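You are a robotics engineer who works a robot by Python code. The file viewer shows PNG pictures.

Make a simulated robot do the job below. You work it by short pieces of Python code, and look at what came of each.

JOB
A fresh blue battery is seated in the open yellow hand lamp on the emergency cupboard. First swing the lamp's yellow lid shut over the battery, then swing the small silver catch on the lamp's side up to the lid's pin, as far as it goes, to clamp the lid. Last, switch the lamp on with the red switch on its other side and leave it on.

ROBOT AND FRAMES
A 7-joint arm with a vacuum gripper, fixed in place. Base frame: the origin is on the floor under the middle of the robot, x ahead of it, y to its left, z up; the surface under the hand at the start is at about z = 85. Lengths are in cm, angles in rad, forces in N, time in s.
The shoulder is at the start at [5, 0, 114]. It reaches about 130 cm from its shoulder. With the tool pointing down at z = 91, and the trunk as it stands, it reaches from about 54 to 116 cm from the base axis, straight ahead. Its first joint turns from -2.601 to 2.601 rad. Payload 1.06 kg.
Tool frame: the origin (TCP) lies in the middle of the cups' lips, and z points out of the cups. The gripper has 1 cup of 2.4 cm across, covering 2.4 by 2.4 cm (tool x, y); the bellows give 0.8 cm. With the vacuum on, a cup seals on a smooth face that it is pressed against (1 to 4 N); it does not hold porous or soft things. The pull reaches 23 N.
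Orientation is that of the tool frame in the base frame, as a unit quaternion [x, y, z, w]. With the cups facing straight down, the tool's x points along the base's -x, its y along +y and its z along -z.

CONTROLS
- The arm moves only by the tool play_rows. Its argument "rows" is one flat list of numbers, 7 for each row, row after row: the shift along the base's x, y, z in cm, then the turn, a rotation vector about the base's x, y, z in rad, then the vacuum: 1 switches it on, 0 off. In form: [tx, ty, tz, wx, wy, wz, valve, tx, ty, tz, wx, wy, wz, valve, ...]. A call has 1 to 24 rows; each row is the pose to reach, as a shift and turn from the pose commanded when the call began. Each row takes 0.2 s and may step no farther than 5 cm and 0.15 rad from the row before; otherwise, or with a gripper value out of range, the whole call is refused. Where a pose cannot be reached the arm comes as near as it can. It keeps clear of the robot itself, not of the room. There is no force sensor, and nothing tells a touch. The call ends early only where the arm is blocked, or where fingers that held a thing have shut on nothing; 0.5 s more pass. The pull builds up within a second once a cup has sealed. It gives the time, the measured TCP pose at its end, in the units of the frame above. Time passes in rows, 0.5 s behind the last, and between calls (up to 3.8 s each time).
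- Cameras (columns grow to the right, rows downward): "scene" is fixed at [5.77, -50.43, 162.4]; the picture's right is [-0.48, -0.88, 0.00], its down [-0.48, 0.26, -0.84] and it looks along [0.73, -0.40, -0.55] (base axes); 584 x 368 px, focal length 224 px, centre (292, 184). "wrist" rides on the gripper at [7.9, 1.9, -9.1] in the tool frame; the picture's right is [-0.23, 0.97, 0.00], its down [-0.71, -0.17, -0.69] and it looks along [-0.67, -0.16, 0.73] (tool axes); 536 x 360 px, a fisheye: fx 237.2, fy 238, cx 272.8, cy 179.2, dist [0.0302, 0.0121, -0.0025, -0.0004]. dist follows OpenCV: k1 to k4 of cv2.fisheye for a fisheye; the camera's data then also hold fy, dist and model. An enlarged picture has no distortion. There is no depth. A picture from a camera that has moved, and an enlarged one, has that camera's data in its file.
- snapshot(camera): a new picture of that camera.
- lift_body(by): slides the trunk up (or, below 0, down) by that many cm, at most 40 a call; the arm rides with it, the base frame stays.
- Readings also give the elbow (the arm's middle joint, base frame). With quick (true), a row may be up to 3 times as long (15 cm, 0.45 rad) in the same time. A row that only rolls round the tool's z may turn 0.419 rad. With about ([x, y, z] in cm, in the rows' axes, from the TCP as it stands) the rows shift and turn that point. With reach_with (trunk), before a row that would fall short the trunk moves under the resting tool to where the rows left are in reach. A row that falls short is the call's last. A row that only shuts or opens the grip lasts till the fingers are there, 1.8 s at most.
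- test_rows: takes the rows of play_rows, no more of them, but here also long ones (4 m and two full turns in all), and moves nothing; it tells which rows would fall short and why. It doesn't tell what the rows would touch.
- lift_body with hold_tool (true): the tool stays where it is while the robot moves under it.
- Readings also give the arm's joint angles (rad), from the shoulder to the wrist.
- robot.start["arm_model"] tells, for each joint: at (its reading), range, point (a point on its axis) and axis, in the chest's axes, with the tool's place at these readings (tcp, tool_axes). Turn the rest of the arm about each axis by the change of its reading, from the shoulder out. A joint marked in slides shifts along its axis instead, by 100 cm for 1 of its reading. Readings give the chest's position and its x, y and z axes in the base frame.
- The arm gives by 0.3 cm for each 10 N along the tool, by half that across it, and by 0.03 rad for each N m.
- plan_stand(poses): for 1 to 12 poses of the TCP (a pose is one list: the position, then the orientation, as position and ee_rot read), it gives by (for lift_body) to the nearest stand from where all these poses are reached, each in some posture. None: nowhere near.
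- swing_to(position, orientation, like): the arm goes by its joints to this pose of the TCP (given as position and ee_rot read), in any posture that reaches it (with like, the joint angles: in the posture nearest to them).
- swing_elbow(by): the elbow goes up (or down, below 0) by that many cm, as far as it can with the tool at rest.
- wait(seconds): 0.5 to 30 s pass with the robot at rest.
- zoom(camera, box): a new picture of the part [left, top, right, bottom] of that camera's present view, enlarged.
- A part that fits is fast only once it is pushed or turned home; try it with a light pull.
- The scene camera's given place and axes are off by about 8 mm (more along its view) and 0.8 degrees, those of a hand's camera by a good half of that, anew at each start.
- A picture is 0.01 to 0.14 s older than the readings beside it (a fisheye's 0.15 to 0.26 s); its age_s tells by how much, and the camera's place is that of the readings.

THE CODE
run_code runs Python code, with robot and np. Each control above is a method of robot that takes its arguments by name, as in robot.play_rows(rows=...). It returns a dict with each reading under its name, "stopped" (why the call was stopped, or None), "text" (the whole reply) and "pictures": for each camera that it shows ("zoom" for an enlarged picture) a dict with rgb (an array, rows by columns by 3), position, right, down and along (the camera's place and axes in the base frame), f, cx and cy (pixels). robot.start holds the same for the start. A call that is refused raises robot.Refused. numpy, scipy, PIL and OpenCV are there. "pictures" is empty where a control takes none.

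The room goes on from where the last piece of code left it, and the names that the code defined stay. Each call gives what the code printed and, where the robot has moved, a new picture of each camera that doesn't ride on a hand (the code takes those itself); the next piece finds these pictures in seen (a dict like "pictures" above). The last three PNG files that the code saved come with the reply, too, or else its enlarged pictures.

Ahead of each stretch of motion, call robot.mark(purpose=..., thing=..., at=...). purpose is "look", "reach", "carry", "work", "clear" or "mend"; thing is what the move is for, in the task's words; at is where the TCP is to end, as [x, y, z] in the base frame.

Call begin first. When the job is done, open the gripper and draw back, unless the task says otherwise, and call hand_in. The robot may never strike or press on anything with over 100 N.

Request:
begin()

```text
The code runs in /workdir/runs/start0.
time: 0.0
position: [78.58, -51.47, 118.4]
ee_rot: [0.0, 1.0, 0.001, 0.0]
joint angles: [0.611, 1.829, 0.211, 0.237, 0.0, -1.829, -0.611]
elbow: [70.52, -45.97, 135.06]
trunk travel left (down, up): [-63.5, 7.5]
chest position: [-0.01, -0.01, 113.93]
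chest axes: [[1.0, 0.0004, 0.0], [-0.0004, 1.0, 0.0], [0.0, 0.0, 1.0]]
at 0 s; pictures: scene
```

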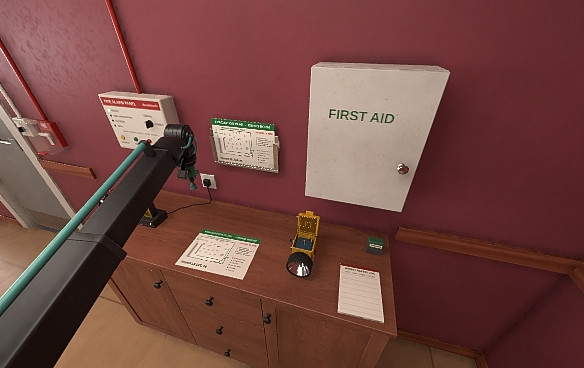

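```python
print({k:v for k,v in robot.start.items() if k!='pictures'})
from PIL import Image
z=robot.zoom(camera='scene',box=[260,200,350,290])
p=z['pictures']['zoom']; print({k:v for k,v in p.items() if k!='rgb'}, p['rgb'].shape)
Image.fromarray(p['rgb']).save('z0.png')
Z0=p
w=robot.snapshot(camera='wrist'); p=w['pictures']['wrist']; print({k:v for k,v in p.items() if k!='rgb'})
W0=p
Image.fromarray(p['rgb']).resize((1072,720),Image.LANCZOS).save('w0.png')
print({k:v for k,v in robot.start['pictures']['scene'].items() if k!='rgb'})
```

```text
{'stopped': None, 'text': 'time: 0.0\nposition: [78.58, -51.47, 118.4]\nee_rot: [0.0, 1.0, 0.001, 0.0]\njoint angles: [0.611, 1.829, 0.211, 0.237, 0.0, -1.829, -0.611]\nelbow: [70.52, -45.97, 135.06]\ntrunk travel left (down, up): [-63.5, 7.5]\nchest position: [-0.01, -0.01, 113.93]\nchest axes: [[1.0, 0.0004, 0.0], [-0.0004, 1.0, 0.0], [0.0, 0.0, 1.0]]', 'time': 0.0, 'position': [78.58, -51.47, 118.4], 'ee_rot': [0.0, 1.0, 0.001, 0.0], 'joint angles': [0.611, 1.829, 0.211, 0.237, 0.0, -1.829, -0.611], 'elbow': [70.52, -45.97, 135.06], 'trunk travel left (down, up)': [-63.5, 7.5], 'chest position': [-0.01, -0.01, 113.93], 'chest axes': [[1.0, 0.0004, 0.0], [-0.0004, 1.0, 0.0], [0.0, 0.0, 1.0]], 'arm_model': {'at': [0.61069, 1.82858, 0.21049, 0.23806, 0.0, -1.82858, -0.61104], 'range': [[-2.56563, 2.56563], [0.66323, 2.40855], [0.0, 0.31416], [0.0, 0.31416], [-2.86234, 2.86234], [-2.00713, 2.00713], [-3.00197, 3.00197]], 'point': [[5.0, 0.0, -12.99], [5.0, 0.0, 0.01], [50.2, -31.62, 14.55], [70.64, -45.93, 21.12], [70.64, -45.93, 21.12], [78.56, -51.47, 23.67], [78.56, -51.47, 17.17]], 'axis': [[0.0, 0.0, -1.0], [-0.5734, -0.8193, 0.0], [0.7922, -0.5544, 0.2549], [0.7922, -0.5544, 0.2549], [0.7922, -0.5544, 0.2549], [-0.5734, -0.8193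, 0.0001], [0.0, 0.0, -1.0]], 'slides': [False, False, True, True, False, False, False], 'tcp': [78.56, -51.48, 4.37], 'tool_axes': [[-1.0, -0.0004, 0.0], [-0.0004, 1.0, 0.0], [0.0, 0.0, -1.0]]}}
{'position': array([  5.77, -50.43, 162.4 ]), 'right': array([-0.483 , -0.8756,  0.    ]), 'down': array([-0.4781,  0.2637, -0.8378]), 'along': array([ 0.7336, -0.4046, -0.546 ]), 'f': 917.6, 'cx': 238.8, 'cy': -65.4, 'age_s': 0.052} (368, 584, 3)
{'position': array([ 70.8 , -49.51, 127.38]), 'right': array([ 2.358e-01,  9.718e-01, -7.000e-04]), 'down': array([ 0.7088, -0.1716,  0.6842]), 'along': array([ 0.6648, -0.1617, -0.7293]), 'f': 237.2, 'cx': 272.8, 'cy': 179.2, 'fy': 238.0, 'dist': array([ 0.0302,  0.0121, -0.0025, -0.0004]), 'model': 'fisheye', 'age_s': 0.218}
{'position': array([  5.77, -50.43, 162.4 ]), 'right': array([-0.483 , -0.8756,  0.    ]), 'down': array([-0.4781,  0.2637, -0.8378]), 'along': array([ 0.7336, -0.4046, -0.546 ]), 'f': 224.4, 'cx': 292.0, 'cy': 184.0, 'age_s': 0.052}
at 0 s; pictures: z0.png, w0.png
```

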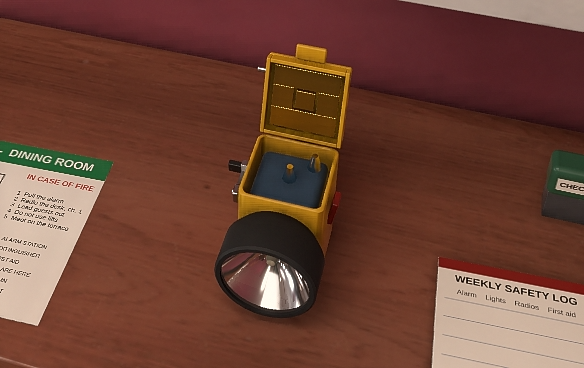

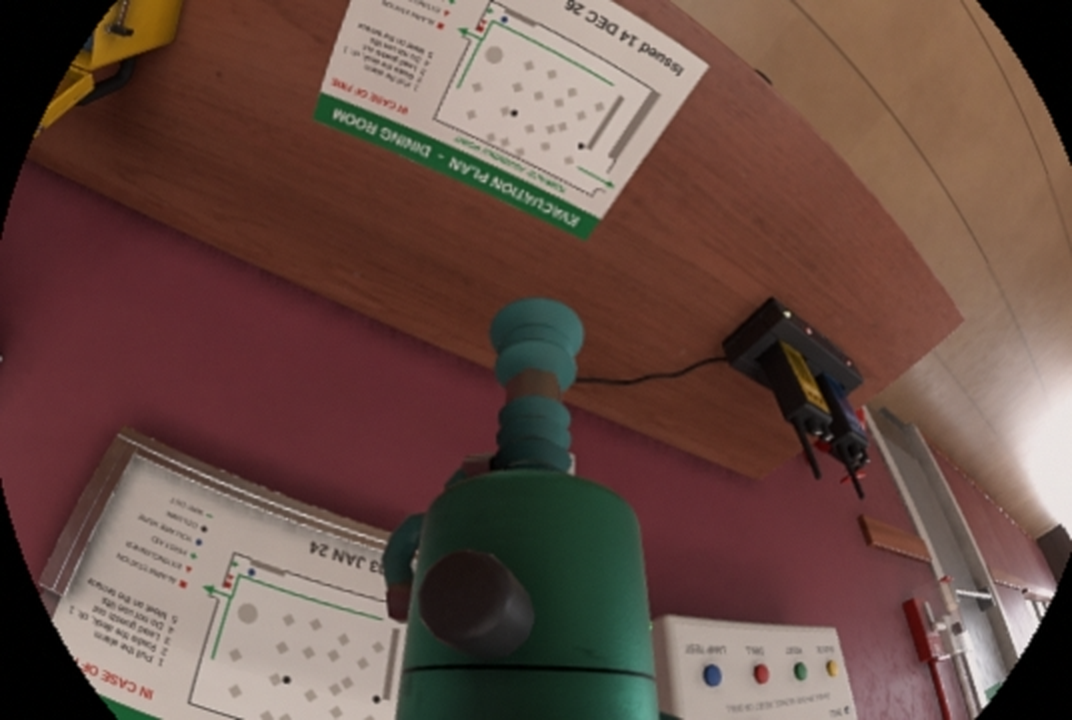

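```python
def zoom(cam,box,name,scale=1.6):
    p=robot.zoom(camera=cam,box=box)['pictures']['zoom']
    im=Image.fromarray(p['rgb'])
    if scale!=1: im=im.resize((int(im.width*scale),int(im.height*scale)),Image.LANCZOS)
    im.save(name)
    print(name,{k:v for k,v in p.items() if k!='rgb'},p['rgb'].shape)
    return p
Z1=zoom('scene',[280,205,330,250],'z1.png',2)
Z2=zoom('scene',[278,230,328,280],'z2.png',2)
Z3=zoom('wrist',[0,0,120,90],'z3.png',2)
```

```text
z1.png {'position': array([  5.77, -50.43, 162.4 ]), 'right': array([-0.483 , -0.8756,  0.    ]), 'down': array([-0.4781,  0.2637, -0.8378]), 'along': array([ 0.7336, -0.4046, -0.546 ]), 'f': 1835.2, 'cx': 185.7, 'cy': -171.7, 'age_s': 0.052} (368, 584, 3)
z2.png {'position': array([  5.77, -50.43, 162.4 ]), 'right': array([-0.483 , -0.8756,  0.    ]), 'down': array([-0.4781,  0.2637, -0.8378]), 'along': array([ 0.7336, -0.4046, -0.546 ]), 'f': 1651.7, 'cx': 211.0, 'cy': -338.6, 'age_s': 0.052} (368, 584, 3)
z3.png {'position': array([ 70.8 , -49.51, 127.38]), 'right': array([ 2.358e-01,  9.718e-01, -7.000e-04]), 'down': array([ 0.7088, -0.1716,  0.6842]), 'along': array([ 0.6648, -0.1617, -0.7293]), 'f': 316.6, 'cx': 678.8, 'cy': 678.8, 'age_s': 0.218} (536, 536, 3)
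at 0 s; pictures: z1.png, z2.png, z3.png
```

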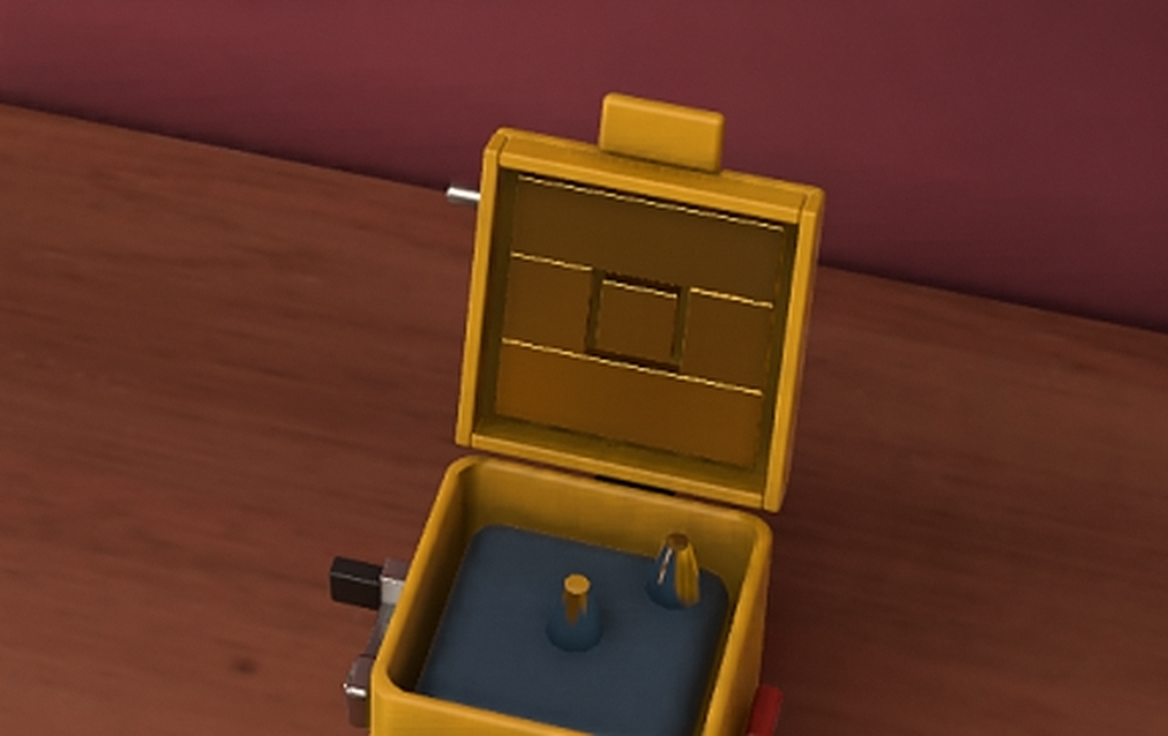

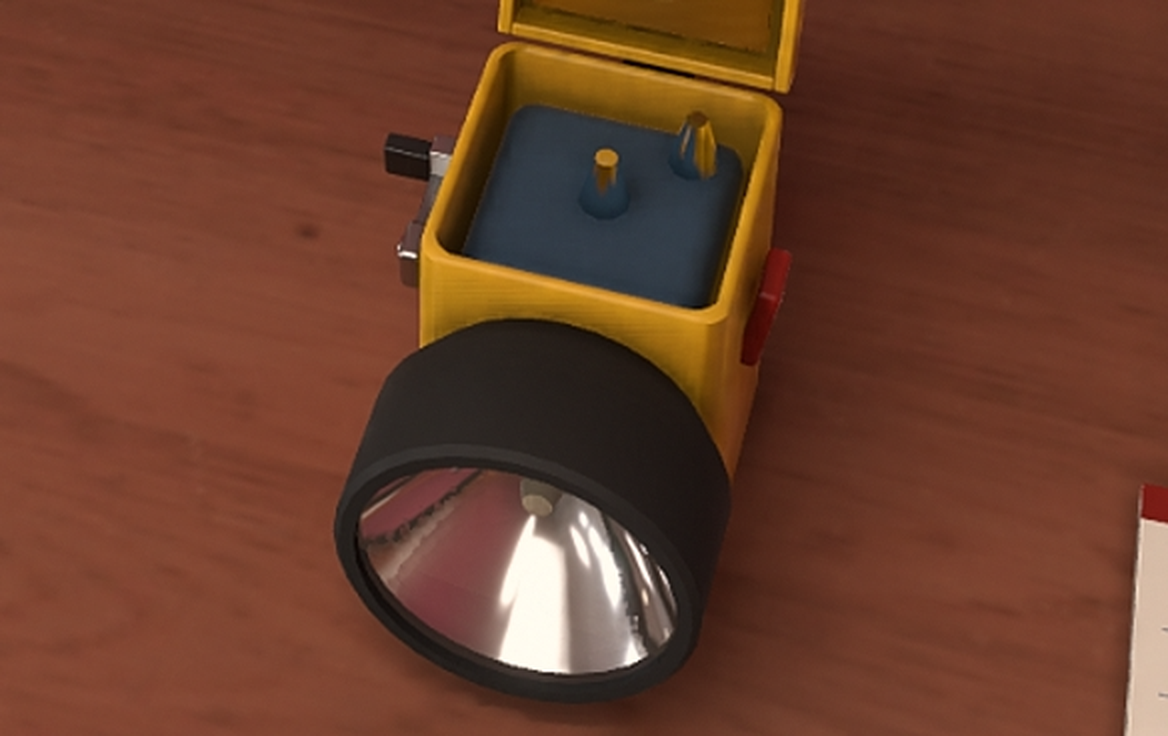

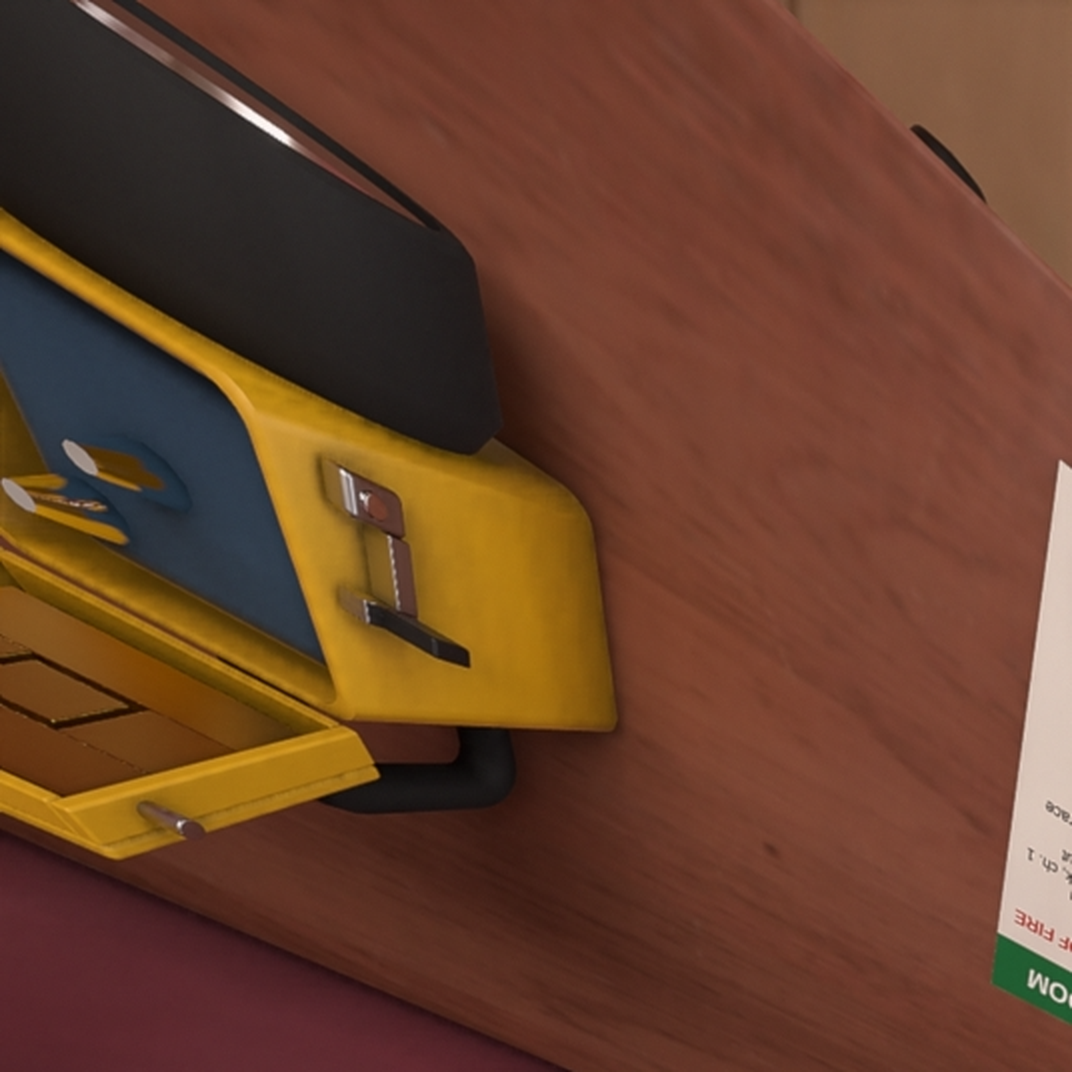

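```python
import cv2
def ray(p,u,v):
    if p.get('model')=='fisheye':
        K=np.array([[p['f'],0,p['cx']],[0,p['fy'],p['cy']],[0,0,1]])
        x,y=cv2.fisheye.undistortPoints(np.array([[[u,v]]],float),K,np.array(p['dist']))[0,0]
    else:
        x=(u-p['cx'])/p['f']; y=(v-p['cy'])/p['f']
    d=x*np.array(p['right'])+y*np.array(p['down'])+np.array(p['along'])
    return np.array(p['position'],float), d/np.linalg.norm(d)
def proj(p,X):
    X=np.asarray(X,float); d=X-np.array(p['position'])
    x=d@np.array(p['right']); y=d@np.array(p['down']); z=d@np.array(p['along'])
    if p.get('model')=='fisheye':
        r=np.hypot(x,y); th=np.arctan2(r,z); k=p['dist']
        td=th*(1+k[0]*th**2+k[1]*th**4+k[2]*th**6+k[3]*th**8)
        return np.stack([p['cx']+p['f']*td*x/r,p['cy']+p['fy']*td*y/r],-1)
    return np.stack([p['cx']+p['f']*x/z,p['cy']+p['f']*y/z],-1)
def tri(*obs):
    A=np.zeros((3,3));b=np.zeros(3);R=[]
    for p,u,v in obs:
        o,d=ray(p,u,v);M=np.eye(3)-np.outer(d,d);A+=M;b+=M@o;R.append((o,M))
    X=np.linalg.solve(A,b)
    return X,[float(np.linalg.norm(M@(X-o))) for o,M in R]
def hit(p,u,v,n,c):
    o,d=ray(p,u,v);n=np.array(n,float);t=(c-o@n)/(d@n);return o+t*d
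def rect(p,target,f,size=(1000,800),up=(0,0,1)):
    o=np.array(p['position']);a=np.array(target,float)-o;a/=np.linalg.norm(a)
    r=np.cross(a,up);r/=np.linalg.norm(r);d=np.cross(a,r)
    W,H=size;uu,vv=np.meshgrid(np.arange(W),np.arange(H))
    P=o+((uu-W/2)/f)[...,None]*r+((vv-H/2)/f)[...,None]*d+a
    m=proj(p,P).astype(np.float32)
    img=cv2.remap(p['rgb'],m[...,0],m[...,1],cv2.INTER_CUBIC)
    return dict(rgb=img,position=o,right=r,down=d,along=a,f=f,cx=W/2,cy=H/2)
np.set_printoptions(precision=2,suppress=True)
print('pin',tri((Z1,449/2,194/2),(Z3,192/2,830/2)))
print('center terminal',tri((Z1,577/2,584/2),(Z3,78/2,457/2)))
print('corner terminal',tri((Z1,678/2,541/2),(Z3,18/2,494/2)))
print('pivot',tri((Z1,347/2,690/2),(Z3,377/2,507/2)))
print('thumb',tri((Z1,333/2,570/2),(Z3,467/2,655/2)))
Z4=zoom('wrist',[10,10,90,90],'z4.png',2)
Z5=zoom('wrist',[35,0,85,40],'z5.png',2)
V=rect(Z3,[77,-92,97],1800)
Image.fromarray(V['rgb']).save('v.png')
```

```text
pin (array([ 63.96, -84.57, 102.53]), [0.28761658430289344, 0.28761658430290166])
center terminal (array([ 56.14, -83.57,  96.94]), [0.28443389566996286, 0.28443389566994737])
corner terminal (array([ 56.12, -86.37,  96.91]), [0.3215021283556531, 0.3215021283556799])
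pivot (array([ 57.83, -78.36,  94.6 ]), [0.21368430973111885, 0.2136843097311165])
thumb (array([ 60.93, -79.49,  94.76]), [0.5017960362117435, 0.5017960362116919])
z4.png {'position': array([ 70.8 , -49.51, 127.38]), 'right': array([ 0.24,  0.97, -0.  ]), 'down': array([ 0.71, -0.17,  0.68]), 'along': array([ 0.66, -0.16, -0.73]), 'f': 322.7, 'cx': 691.9, 'cy': 691.9, 'age_s': 0.218} (536, 536, 3)
z5.png {'position': array([ 70.8 , -49.51, 127.38]), 'right': array([ 0.24,  0.97, -0.  ]), 'down': array([ 0.71, -0.17,  0.68]), 'along': array([ 0.66, -0.16, -0.73]), 'f': 408.6, 'cx': 876.0, 'cy': 876.0, 'age_s': 0.218} (536, 536, 3)
at 0 s; pictures: z4.png, z5.png, v.png
```

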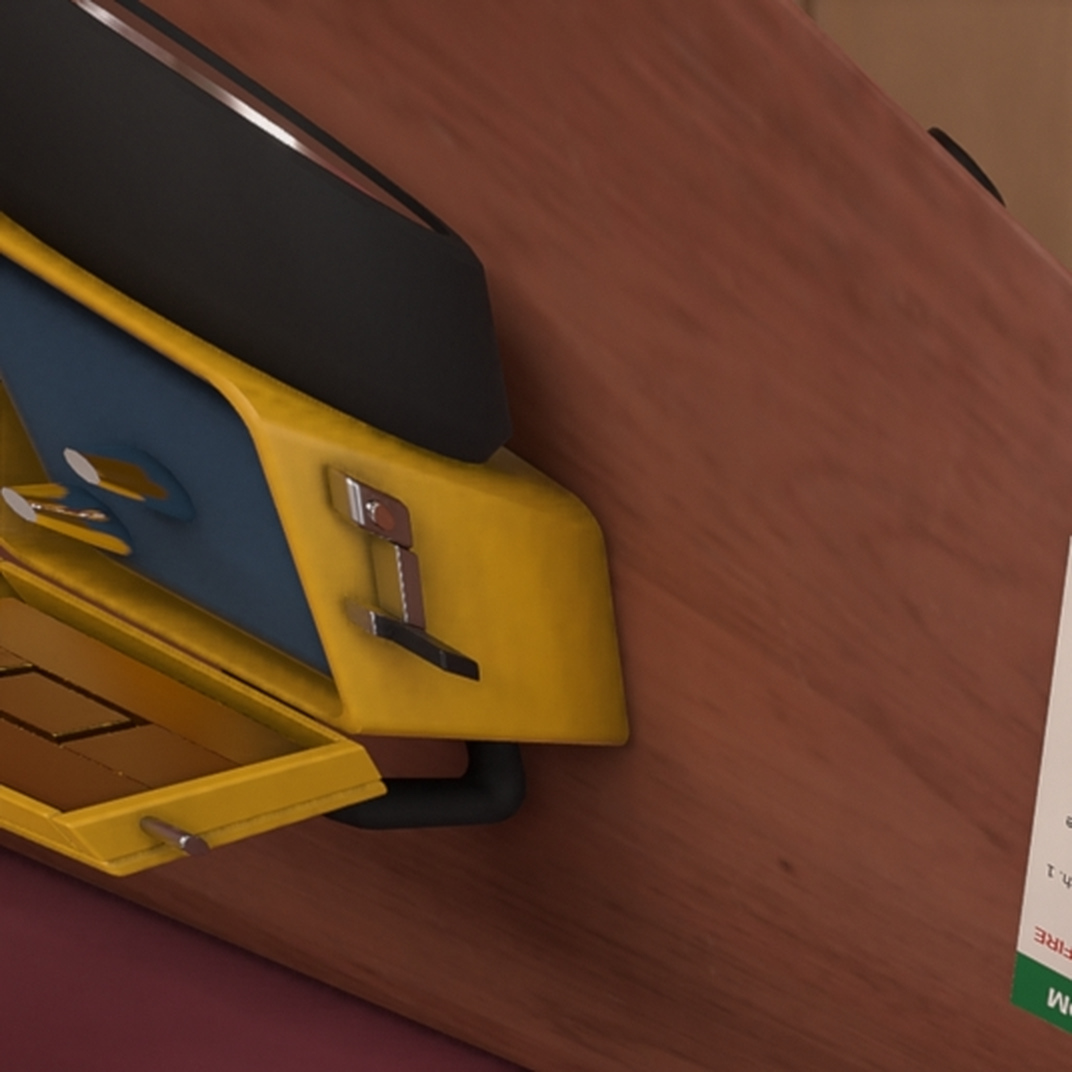

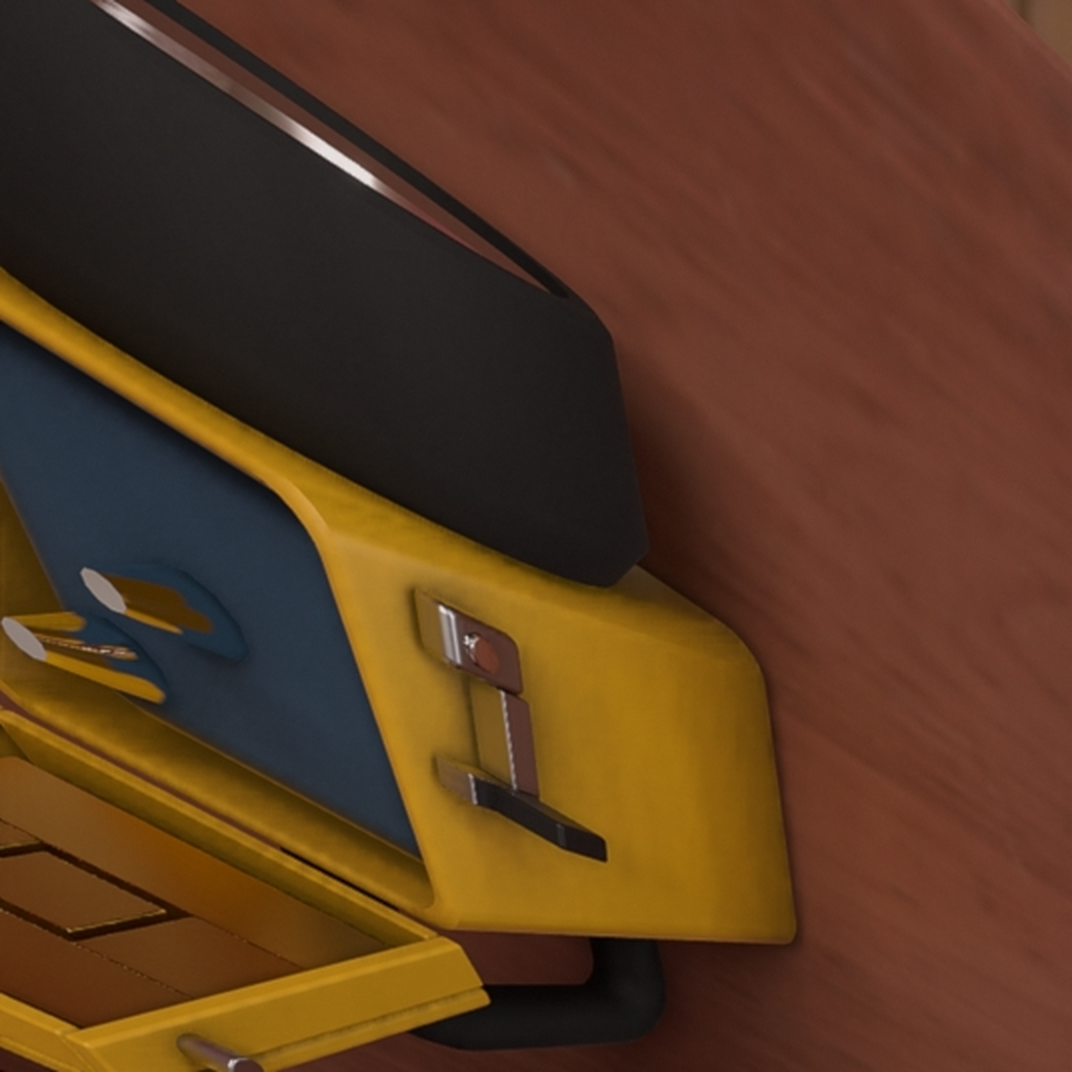

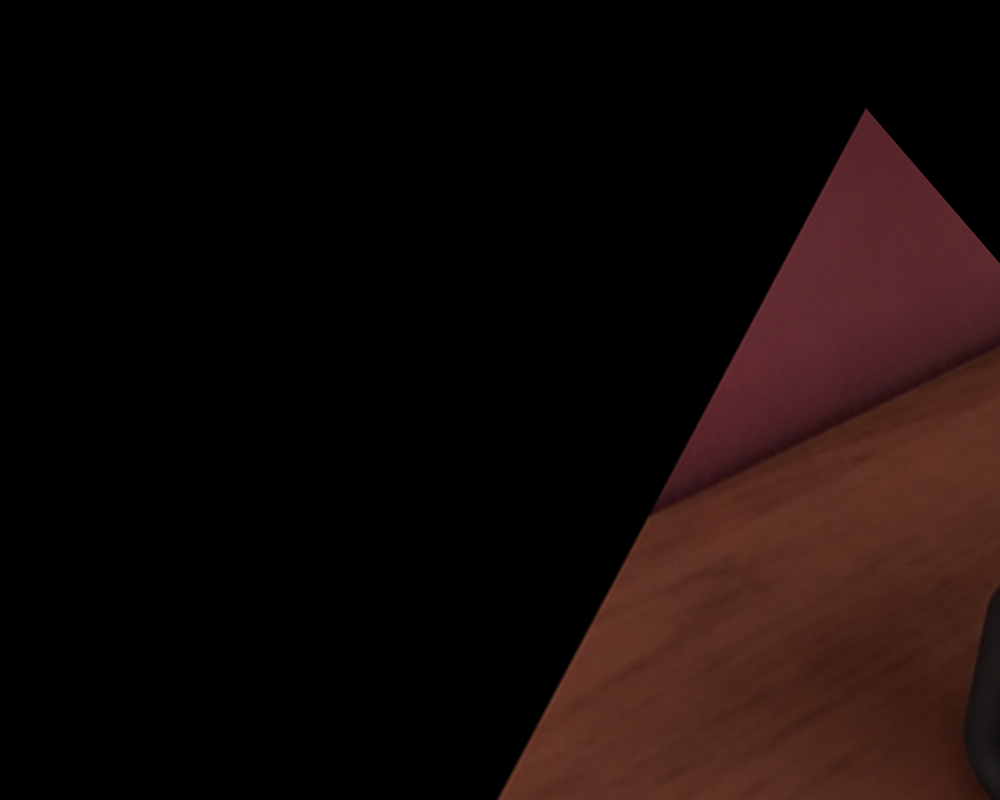

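```python
V=rect(Z3,[58,-82,95],2200,(1100,900))
Image.fromarray(V['rgb']).save('v.png')
Z6=zoom('scene',[140,110,230,200],'z6.png',2)
Z7=zoom('scene',[190,50,470,330],'z7.png',2)
```

```text
z6.png {'position': array([  5.77, -50.43, 162.4 ]), 'right': array([-0.48, -0.88,  0.  ]), 'down': array([-0.48,  0.26, -0.84]), 'along': array([ 0.73, -0.4 , -0.55]), 'f': 917.6, 'cx': 729.5, 'cy': 302.6, 'age_s': 0.052} (368, 584, 3)
z7.png {'position': array([  5.77, -50.43, 162.4 ]), 'right': array([-0.48, -0.88,  0.  ]), 'down': array([-0.48,  0.26, -0.84]), 'along': array([ 0.73, -0.4 , -0.55]), 'f': 294.9, 'cx': 242.1, 'cy': 176.1, 'age_s': 0.052} (368, 584, 3)
at 0 s; pictures: v.png, z6.png, z7.png
```

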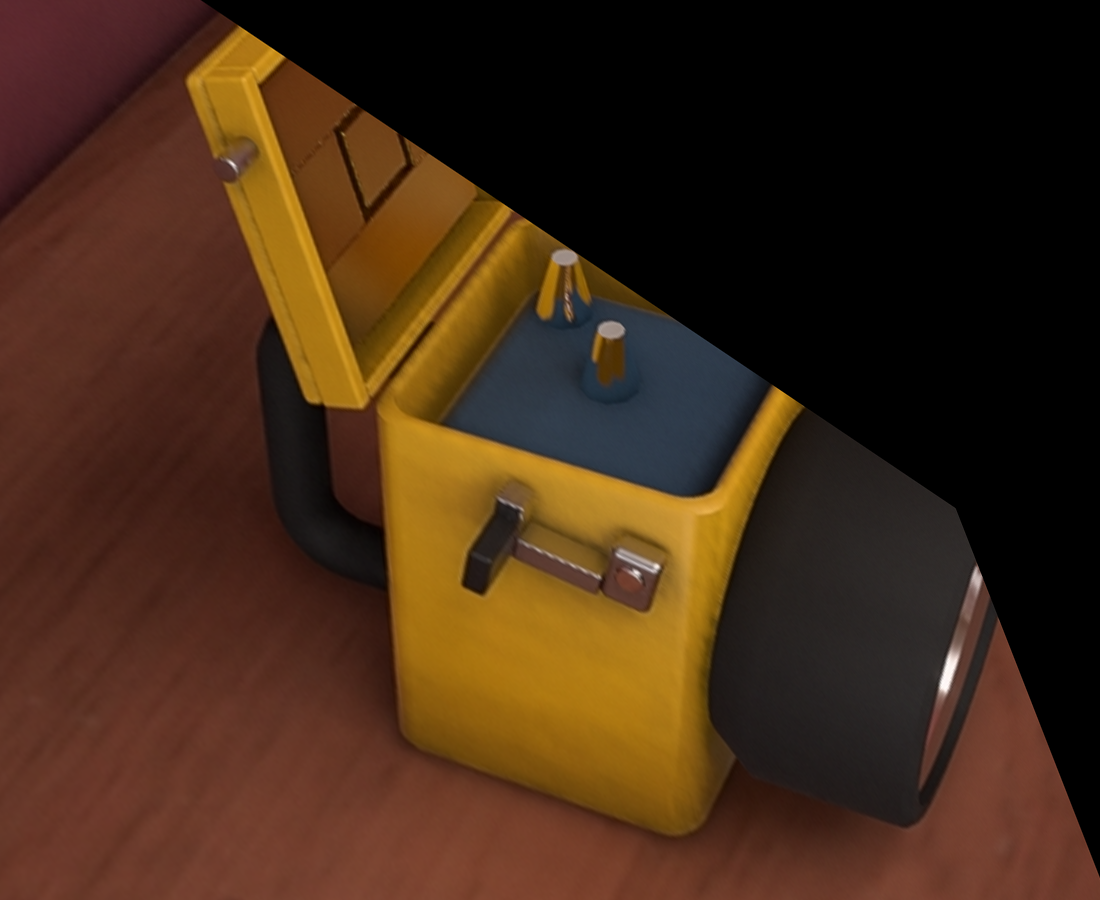

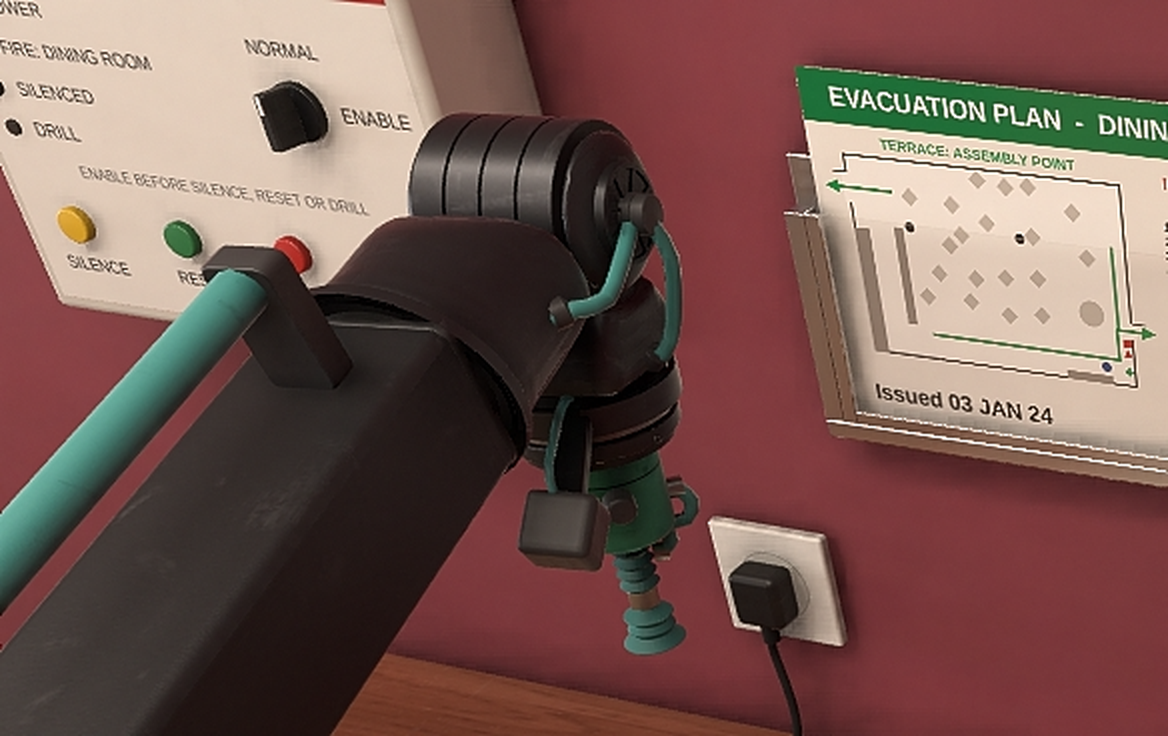

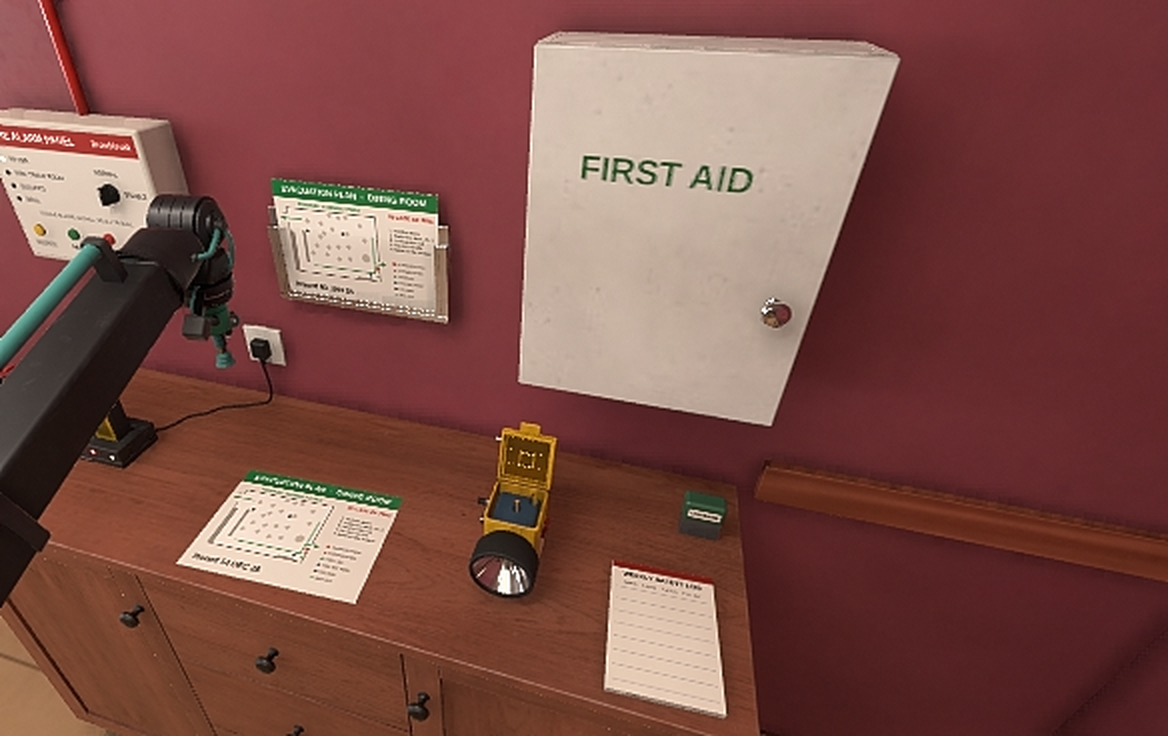

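```python
Z8=zoom('scene',[170,220,262,285],'z8.png',2)
Z9=zoom('wrist',[150,0,370,130],'z9.png',2)
Z10=zoom('wrist',[215,135,325,245],'z10.png',2)
print(proj(Z10,robot.start['position'])*2, proj(Z6,robot.start['position'])*2)
```

```text
z8.png {'position': array([  5.77, -50.43, 162.4 ]), 'right': array([-0.48, -0.88,  0.  ]), 'down': array([-0.48,  0.26, -0.84]), 'along': array([ 0.73, -0.4 , -0.55]), 'f': 1270.5, 'cx': 722.3, 'cy': -203.8, 'age_s': 0.052} (368, 584, 3)
z9.png {'position': array([ 70.8 , -49.51, 127.38]), 'right': array([ 0.24,  0.97, -0.  ]), 'down': array([ 0.71, -0.17,  0.68]), 'along': array([ 0.66, -0.16, -0.73]), 'f': 437.7, 'cx': 304.4, 'cy': 535.1, 'age_s': 0.218} (536, 536, 3)
z10.png {'position': array([ 70.8 , -49.51, 127.38]), 'right': array([ 0.24,  0.97, -0.  ]), 'down': array([ 0.71, -0.17,  0.68]), 'along': array([ 0.66, -0.16, -0.73]), 'f': 1109.6, 'cx': 282.1, 'cy': 213.9, 'age_s': 0.218} (536, 536, 3)
[552.42 373.73] [651.54 647.12]
at 0 s; pictures: z8.png, z9.png, z10.png
```

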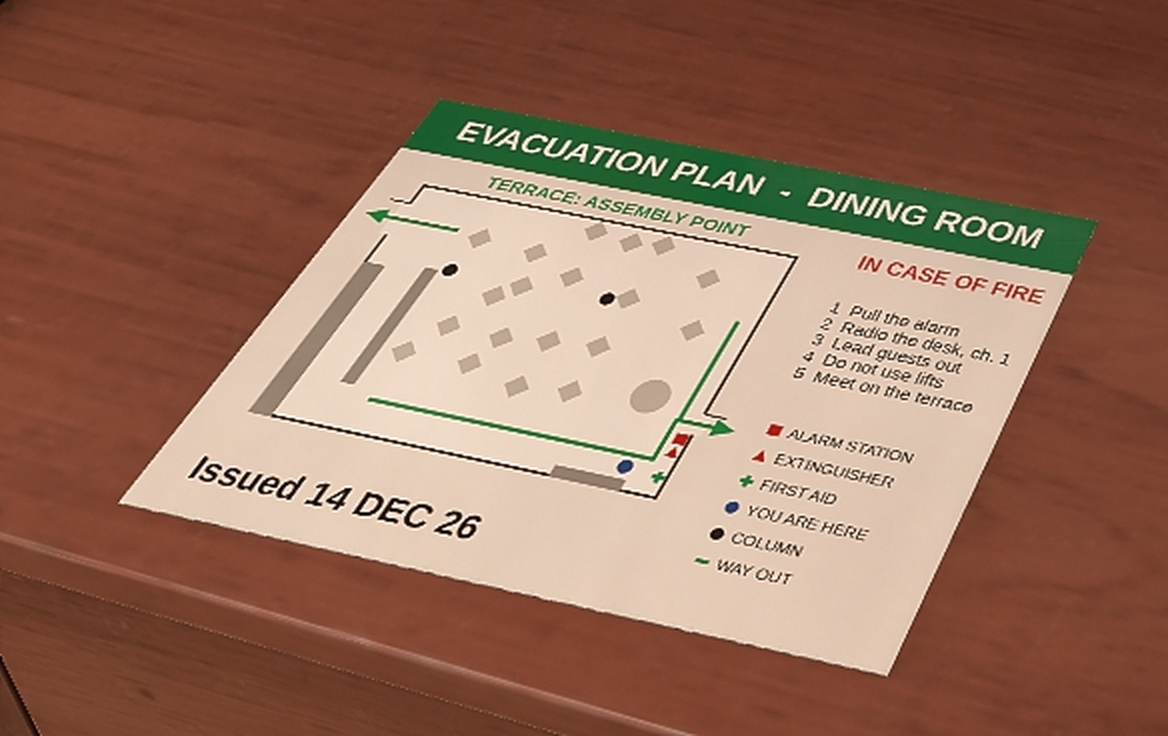

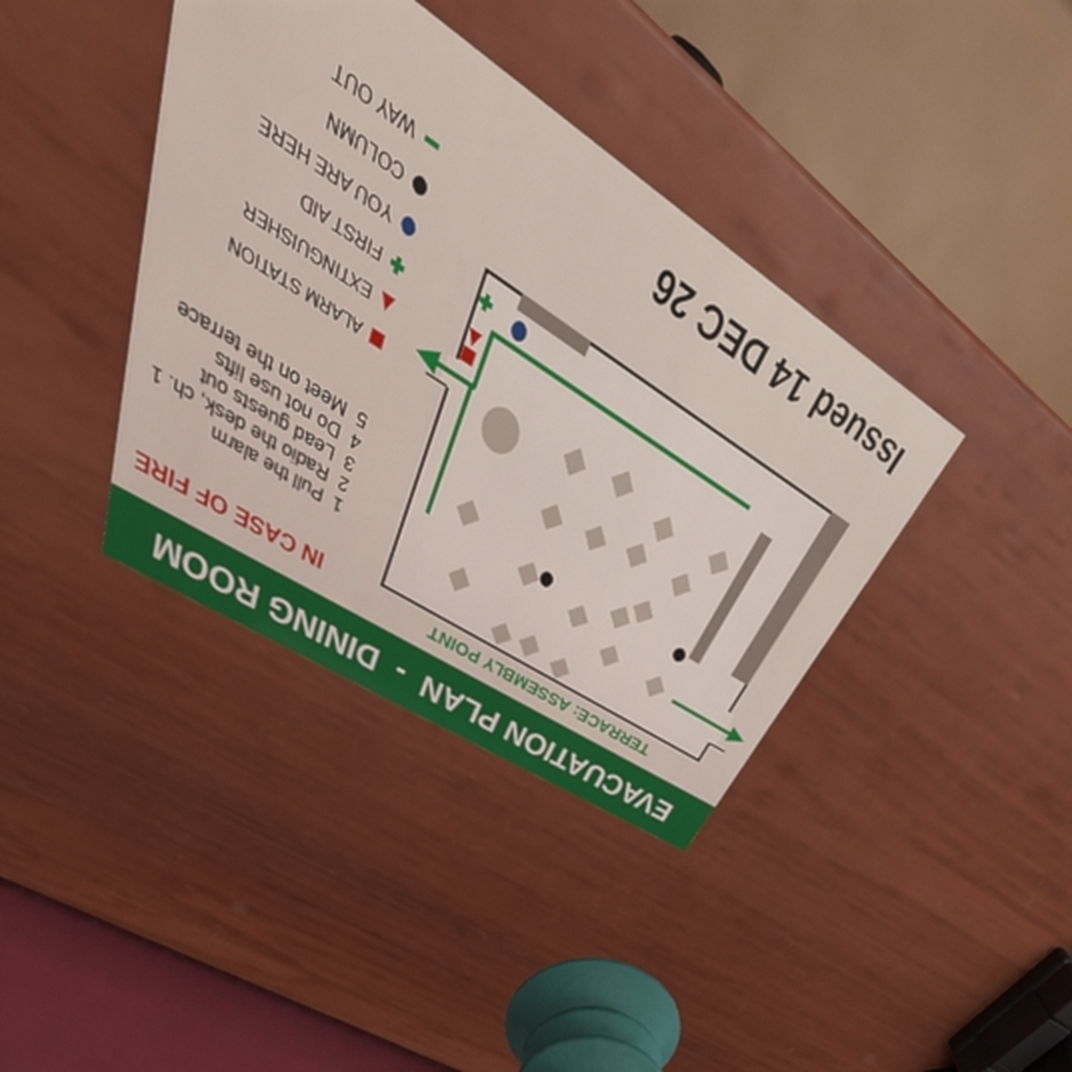

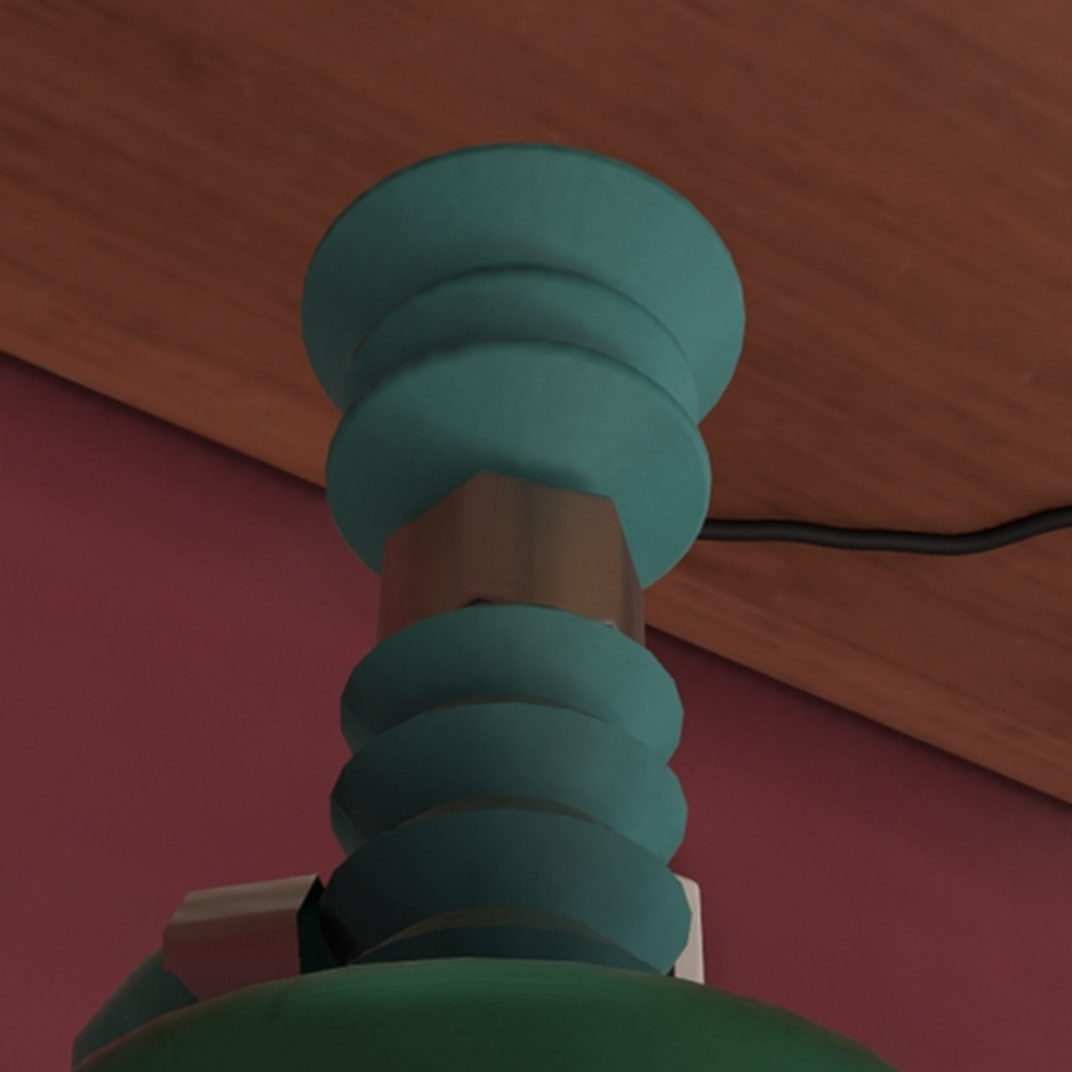

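```python
from scipy.optimize import least_squares
from scipy.spatial.transform import Rotation as Rot
def iswrist(p): return abs(p['position'][2]-162.4)>0.01 or abs(p['position'][0]-5.77)>0.01
def corr(p,c):
    c=c[6:12] if iswrist(p) else c[0:6]
    R=np.stack([p['right'],p['down'],p['along']],1)
    R2=R@Rot.from_rotvec(c[3:6]).as_matrix()
    q=dict(p);q['position']=np.array(p['position'])+R@c[0:3];q['right'],q['down'],q['along']=R2.T
    return q
def h(u,v,s=2): return ((u+0.5)/s-0.5,(v+0.5)/s-0.5)
OBS={
 'pA':[(Z8,*h(441,99)),(Z9,*h(688,850))],
 'pB':[(Z8,*h(1097,221)),(Z9,*h(103,553))],
 'pC':[(Z8,*h(119,502)),(Z9,*h(965,435))],
 'pd1':[(Z8,*h(450,270)),(Z9,*h(679,654))],
 'pd2':[(Z8,*h(607,299)),(Z9,*h(546,579))],
 'pd3':[(Z8,*h(625,467)),(Z9,*h(518,331))],
 'pd4':[(Z8,*h(716,534)),(Z9,*h(420,185))],
 'pknot':[(Z2,*h(307,231)),(Z3,*h(770,850))],
 'xpin':[(Z1,*h(449,194)),(Z3,*h(192,830))],
 'ct':[(Z1,*h(577,584)),(Z5,*h(103,591))],
 'kt':[(Z1,*h(678,541)),(Z5,*h(23,638))],
 'xpiv':[(Z1,*h(346,690)),(Z5,*h(485,655))],
}
lip=[h(302,312),h(745,322),h(525,143),h(380,183),h(670,186),h(322,240),h(727,250),h(320,385),h(725,392),h(450,152),h(600,153)]
TCP0=np.array(robot.start['position']); R0=Rot.from_quat(robot.start['ee_rot'])
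CUPS=[(Z6,*h(655,637),TCP0)]
def bundle(OBS,verbose=True):
    names=list(OBS)
    x0=np.concatenate([np.zeros(12),[85.]]+[tri(*OBS[n])[0] for n in names])
    def res(x):
        c=x[:12];r=[c/np.array([.5,.5,.8,.009,.009,.009,.3,.3,.4,.005,.005,.005]),[(x[12]-85)/0.5]]
        for i,n in enumerate(names):
            X=x[13+3*i:16+3*i]
            for p,u,v in OBS[n]:
                o,d=ray(corr(p,c),u,v);e=np.cross(d,X-o); r.append(e/(0.02+0.0005*np.linalg.norm(X-o)))
            if n[0]=='p': r.append([(X[2]-x[12])/0.05])
        q=corr(Z10,c)
        for u,v in lip:
            r.append([(np.linalg.norm(hit(q,u,v,[0,0,1],TCP0[2])-TCP0)-1.2)/0.06])
        for p,u,v,T in CUPS:
            o,d=ray(corr(p,c),u,v); r.append(np.cross(d,T-o)/0.12)
        return np.concatenate(r)
    s=least_squares(res,x0); x=s.x
    cov=np.linalg.inv(s.jac.T@s.jac); sd=np.sqrt(np.diag(cov))
    P={n:x[13+3*i:16+3*i] for i,n in enumerate(names)}
    if verbose:
        print('cost',s.cost,len(s.fun)); print(x[:3],np.degrees(x[3:6]),x[6:9],np.degrees(x[9:12]),x[12],sd[12])
        for i,n in enumerate(names): print(n,P[n],sd[13+3*i:16+3*i],np.round(tri(*[(corr(p,x[:12]),u,v) for p,u,v in OBS[n]])[1],2))
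    return x[:12],x[12],P
C,ZT,P=bundle(OBS)
```

```text
cost 4.728996240011327 107
[-0.05  0.33  0.07] [-0.08 -0.   -0.13] [ 0.15  0.29 -0.04] [ 0.08  0.02 -0.04] 85.14422957353284 0.3391028140575922
pA [ 94.83 -50.87  85.14] [0.29 0.14 0.34] [0.05 0.05]
pB [ 75.07 -72.7   85.15] [0.2  0.23 0.34] [0. 0.]
pC [ 79.46 -37.    85.14] [0.2  0.17 0.34] [0.01 0.01]
pd1 [ 84.89 -49.48  85.15] [0.22 0.13 0.34] [0.02 0.02]
pd2 [ 80.48 -54.54  85.15] [0.2  0.13 0.34] [0.03 0.03]
pd3 [ 72.3  -53.22  85.14] [0.17 0.13 0.34] [0.02 0.02]
pd4 [ 67.88 -55.32  85.15] [0.18 0.14 0.34] [0. 0.]
pknot [ 66.89 -80.2   85.14] [0.22 0.29 0.34] [0.01 0.01]
xpin [ 63.98 -84.65 102.29] [0.21 0.29 0.24] [0.01 0.01]
ct [ 56.1  -83.66  96.66] [0.24 0.3  0.28] [0.03 0.03]
kt [ 56.08 -86.45  96.66] [0.25 0.32 0.28] [0.05 0.05]
xpiv [ 57.79 -78.46  94.32] [0.22 0.26 0.29] [0.05 0.05]
at 0 s; pictures: none, as the robot has not moved
```

```python
def T(*obs):
    X,e=tri(*[(corr(p,C),*h(u,v)) for p,u,v in obs]); return X,np.round(e,2)
def H(p,u,v,n,c): return hit(corr(p,C),*h(u,v),n,c)
print('lid lower-left inner corner',T((Z1,457,443),(Z5,452,940)))
print('lid upper-left inner corner',T((Z1,485,150),(Z3,70,812)))
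print('lid upper-left outer corner',T((Z1,499,128),(Z3,117,860)))
print('thumb top front end',T((Z1,331,570),(Z5,561,824)))
print('thumb top back end',T((Z1,337,557),(Z5,561,846)))
print('thumb bottom front end',T((Z1,332,600),(Z5,605,840)))
# rim corners (inner, rounded)
print('rim FL',T((Z2,432,248),(Z5,312,515)))
print('rim BL',T((Z2,508,47),(Z5,440,915)))
for z in [96.3,96.6]:
    a=H(Z2,440,252,[0,0,1],z);b=H(Z2,700,317,[0,0,1],z);print(a,b,np.degrees(np.arctan2(*(b-a)[1::-1])))
    a=H(Z2,432,228,[0,0,1],z);b=H(Z2,494,60,[0,0,1],z);print(a,b,np.degrees(np.arctan2(*(b-a)[1::-1])))
    a=H(Z2,722,305,[0,0,1],z);b=H(Z2,774,115,[0,0,1],z);print(a,b,np.degrees(np.arctan2(*(b-a)[1::-1])))
    a=H(Z2,520,46,[0,0,1],z);b=H(Z2,760,96,[0,0,1],z);print(a,b,np.degrees(np.arctan2(*(b-a)[1::-1])))
# wall line
a=H(Z7,280,396,[0,0,1],ZT);b=H(Z7,736,486,[0,0,1],ZT);print('wall',a,b,np.degrees(np.arctan2(*(b-a)[1::-1])))
a=H(Z9,0,878,[0,0,1],ZT);b=H(Z9,450,1070,[0,0,1],ZT);print('wall',a,b,np.degrees(np.arctan2(*(b-a)[1::-1])))
a=H(Z7,50,545,[0,0,1],ZT);b=H(Z7,680,730,[0,0,1],ZT);print('front',a,b,np.degrees(np.arctan2(*(b-a)[1::-1])))
print('base',H(Z5,793,935,[0,0,1],ZT),H(Z5,763,680,[0,0,1],ZT))
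Z11=zoom('wrist',[0,110,100,260],'z11.png',2)
```

```text
lid lower-left inner corner (array([ 61.76, -83.68,  96.26]), array([0.03, 0.03]))
lid upper-left inner corner (array([ 63.35, -85.25, 103.9 ]), array([0.01, 0.01]))
lid upper-left outer corner (array([ 64.26, -86.19, 103.51]), array([0.02, 0.02]))
thumb top front end (array([ 60.54, -79.45,  95.06]), array([0.09, 0.09]))
thumb top back end (array([ 60.83, -79.8 ,  95.11]), array([0.04, 0.04]))
thumb bottom front end (array([ 60.66, -79.58,  93.92]), array([0.02, 0.02]))
rim FL (array([ 56.2 , -78.49,  95.94]), array([0.06, 0.06]))
rim BL (array([ 61.28, -83.68,  96.03]), array([0.06, 0.06]))
[ 55.75 -78.5   96.3 ] [ 50.82 -83.18  96.3 ] -136.47204147395894
[ 56.54 -78.71  96.3 ] [ 60.87 -83.02  96.3 ] -44.91663318333406
[ 50.88 -83.87  96.3 ] [ 55.55 -88.57  96.3 ] -45.17272166083182
[ 60.98 -83.9   96.3 ] [ 56.3  -88.62  96.3 ] -134.74654907399827
[ 55.52 -78.37  96.6 ] [ 50.62 -83.03  96.6 ] -136.47204147395888
[ 56.3  -78.58  96.6 ] [ 60.62 -82.87  96.6 ] -44.91663318333412
[ 50.67 -83.72  96.6 ] [ 55.32 -88.4   96.6 ] -45.17272166083178
[ 60.73 -83.75  96.6 ] [ 56.07 -88.45  96.6 ] -134.74654907399827
wall [114.93 -60.54  85.14] [  49.53 -125.46   85.14] -135.21193122217935
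wall [ 87.62 -88.    85.14] [107.09 -69.04  85.14] 44.25749802650897
front [ 92.96 -19.69  85.14] [ 24.62 -87.77  85.14] -135.10662957889986
base [ 61.33 -83.41  85.14] [ 56.59 -78.49  85.14]
z11.png {'position': array([ 70.8 , -49.51, 127.38]), 'right': array([ 0.24,  0.97, -0.  ]), 'down': array([ 0.71, -0.17,  0.68]), 'along': array([ 0.66, -0.16, -0.73]), 'f': 125.0, 'cx': 267.8, 'cy': 267.8, 'age_s': 0.218} (536, 536, 3)
at 0 s; pictures: z11.png
```

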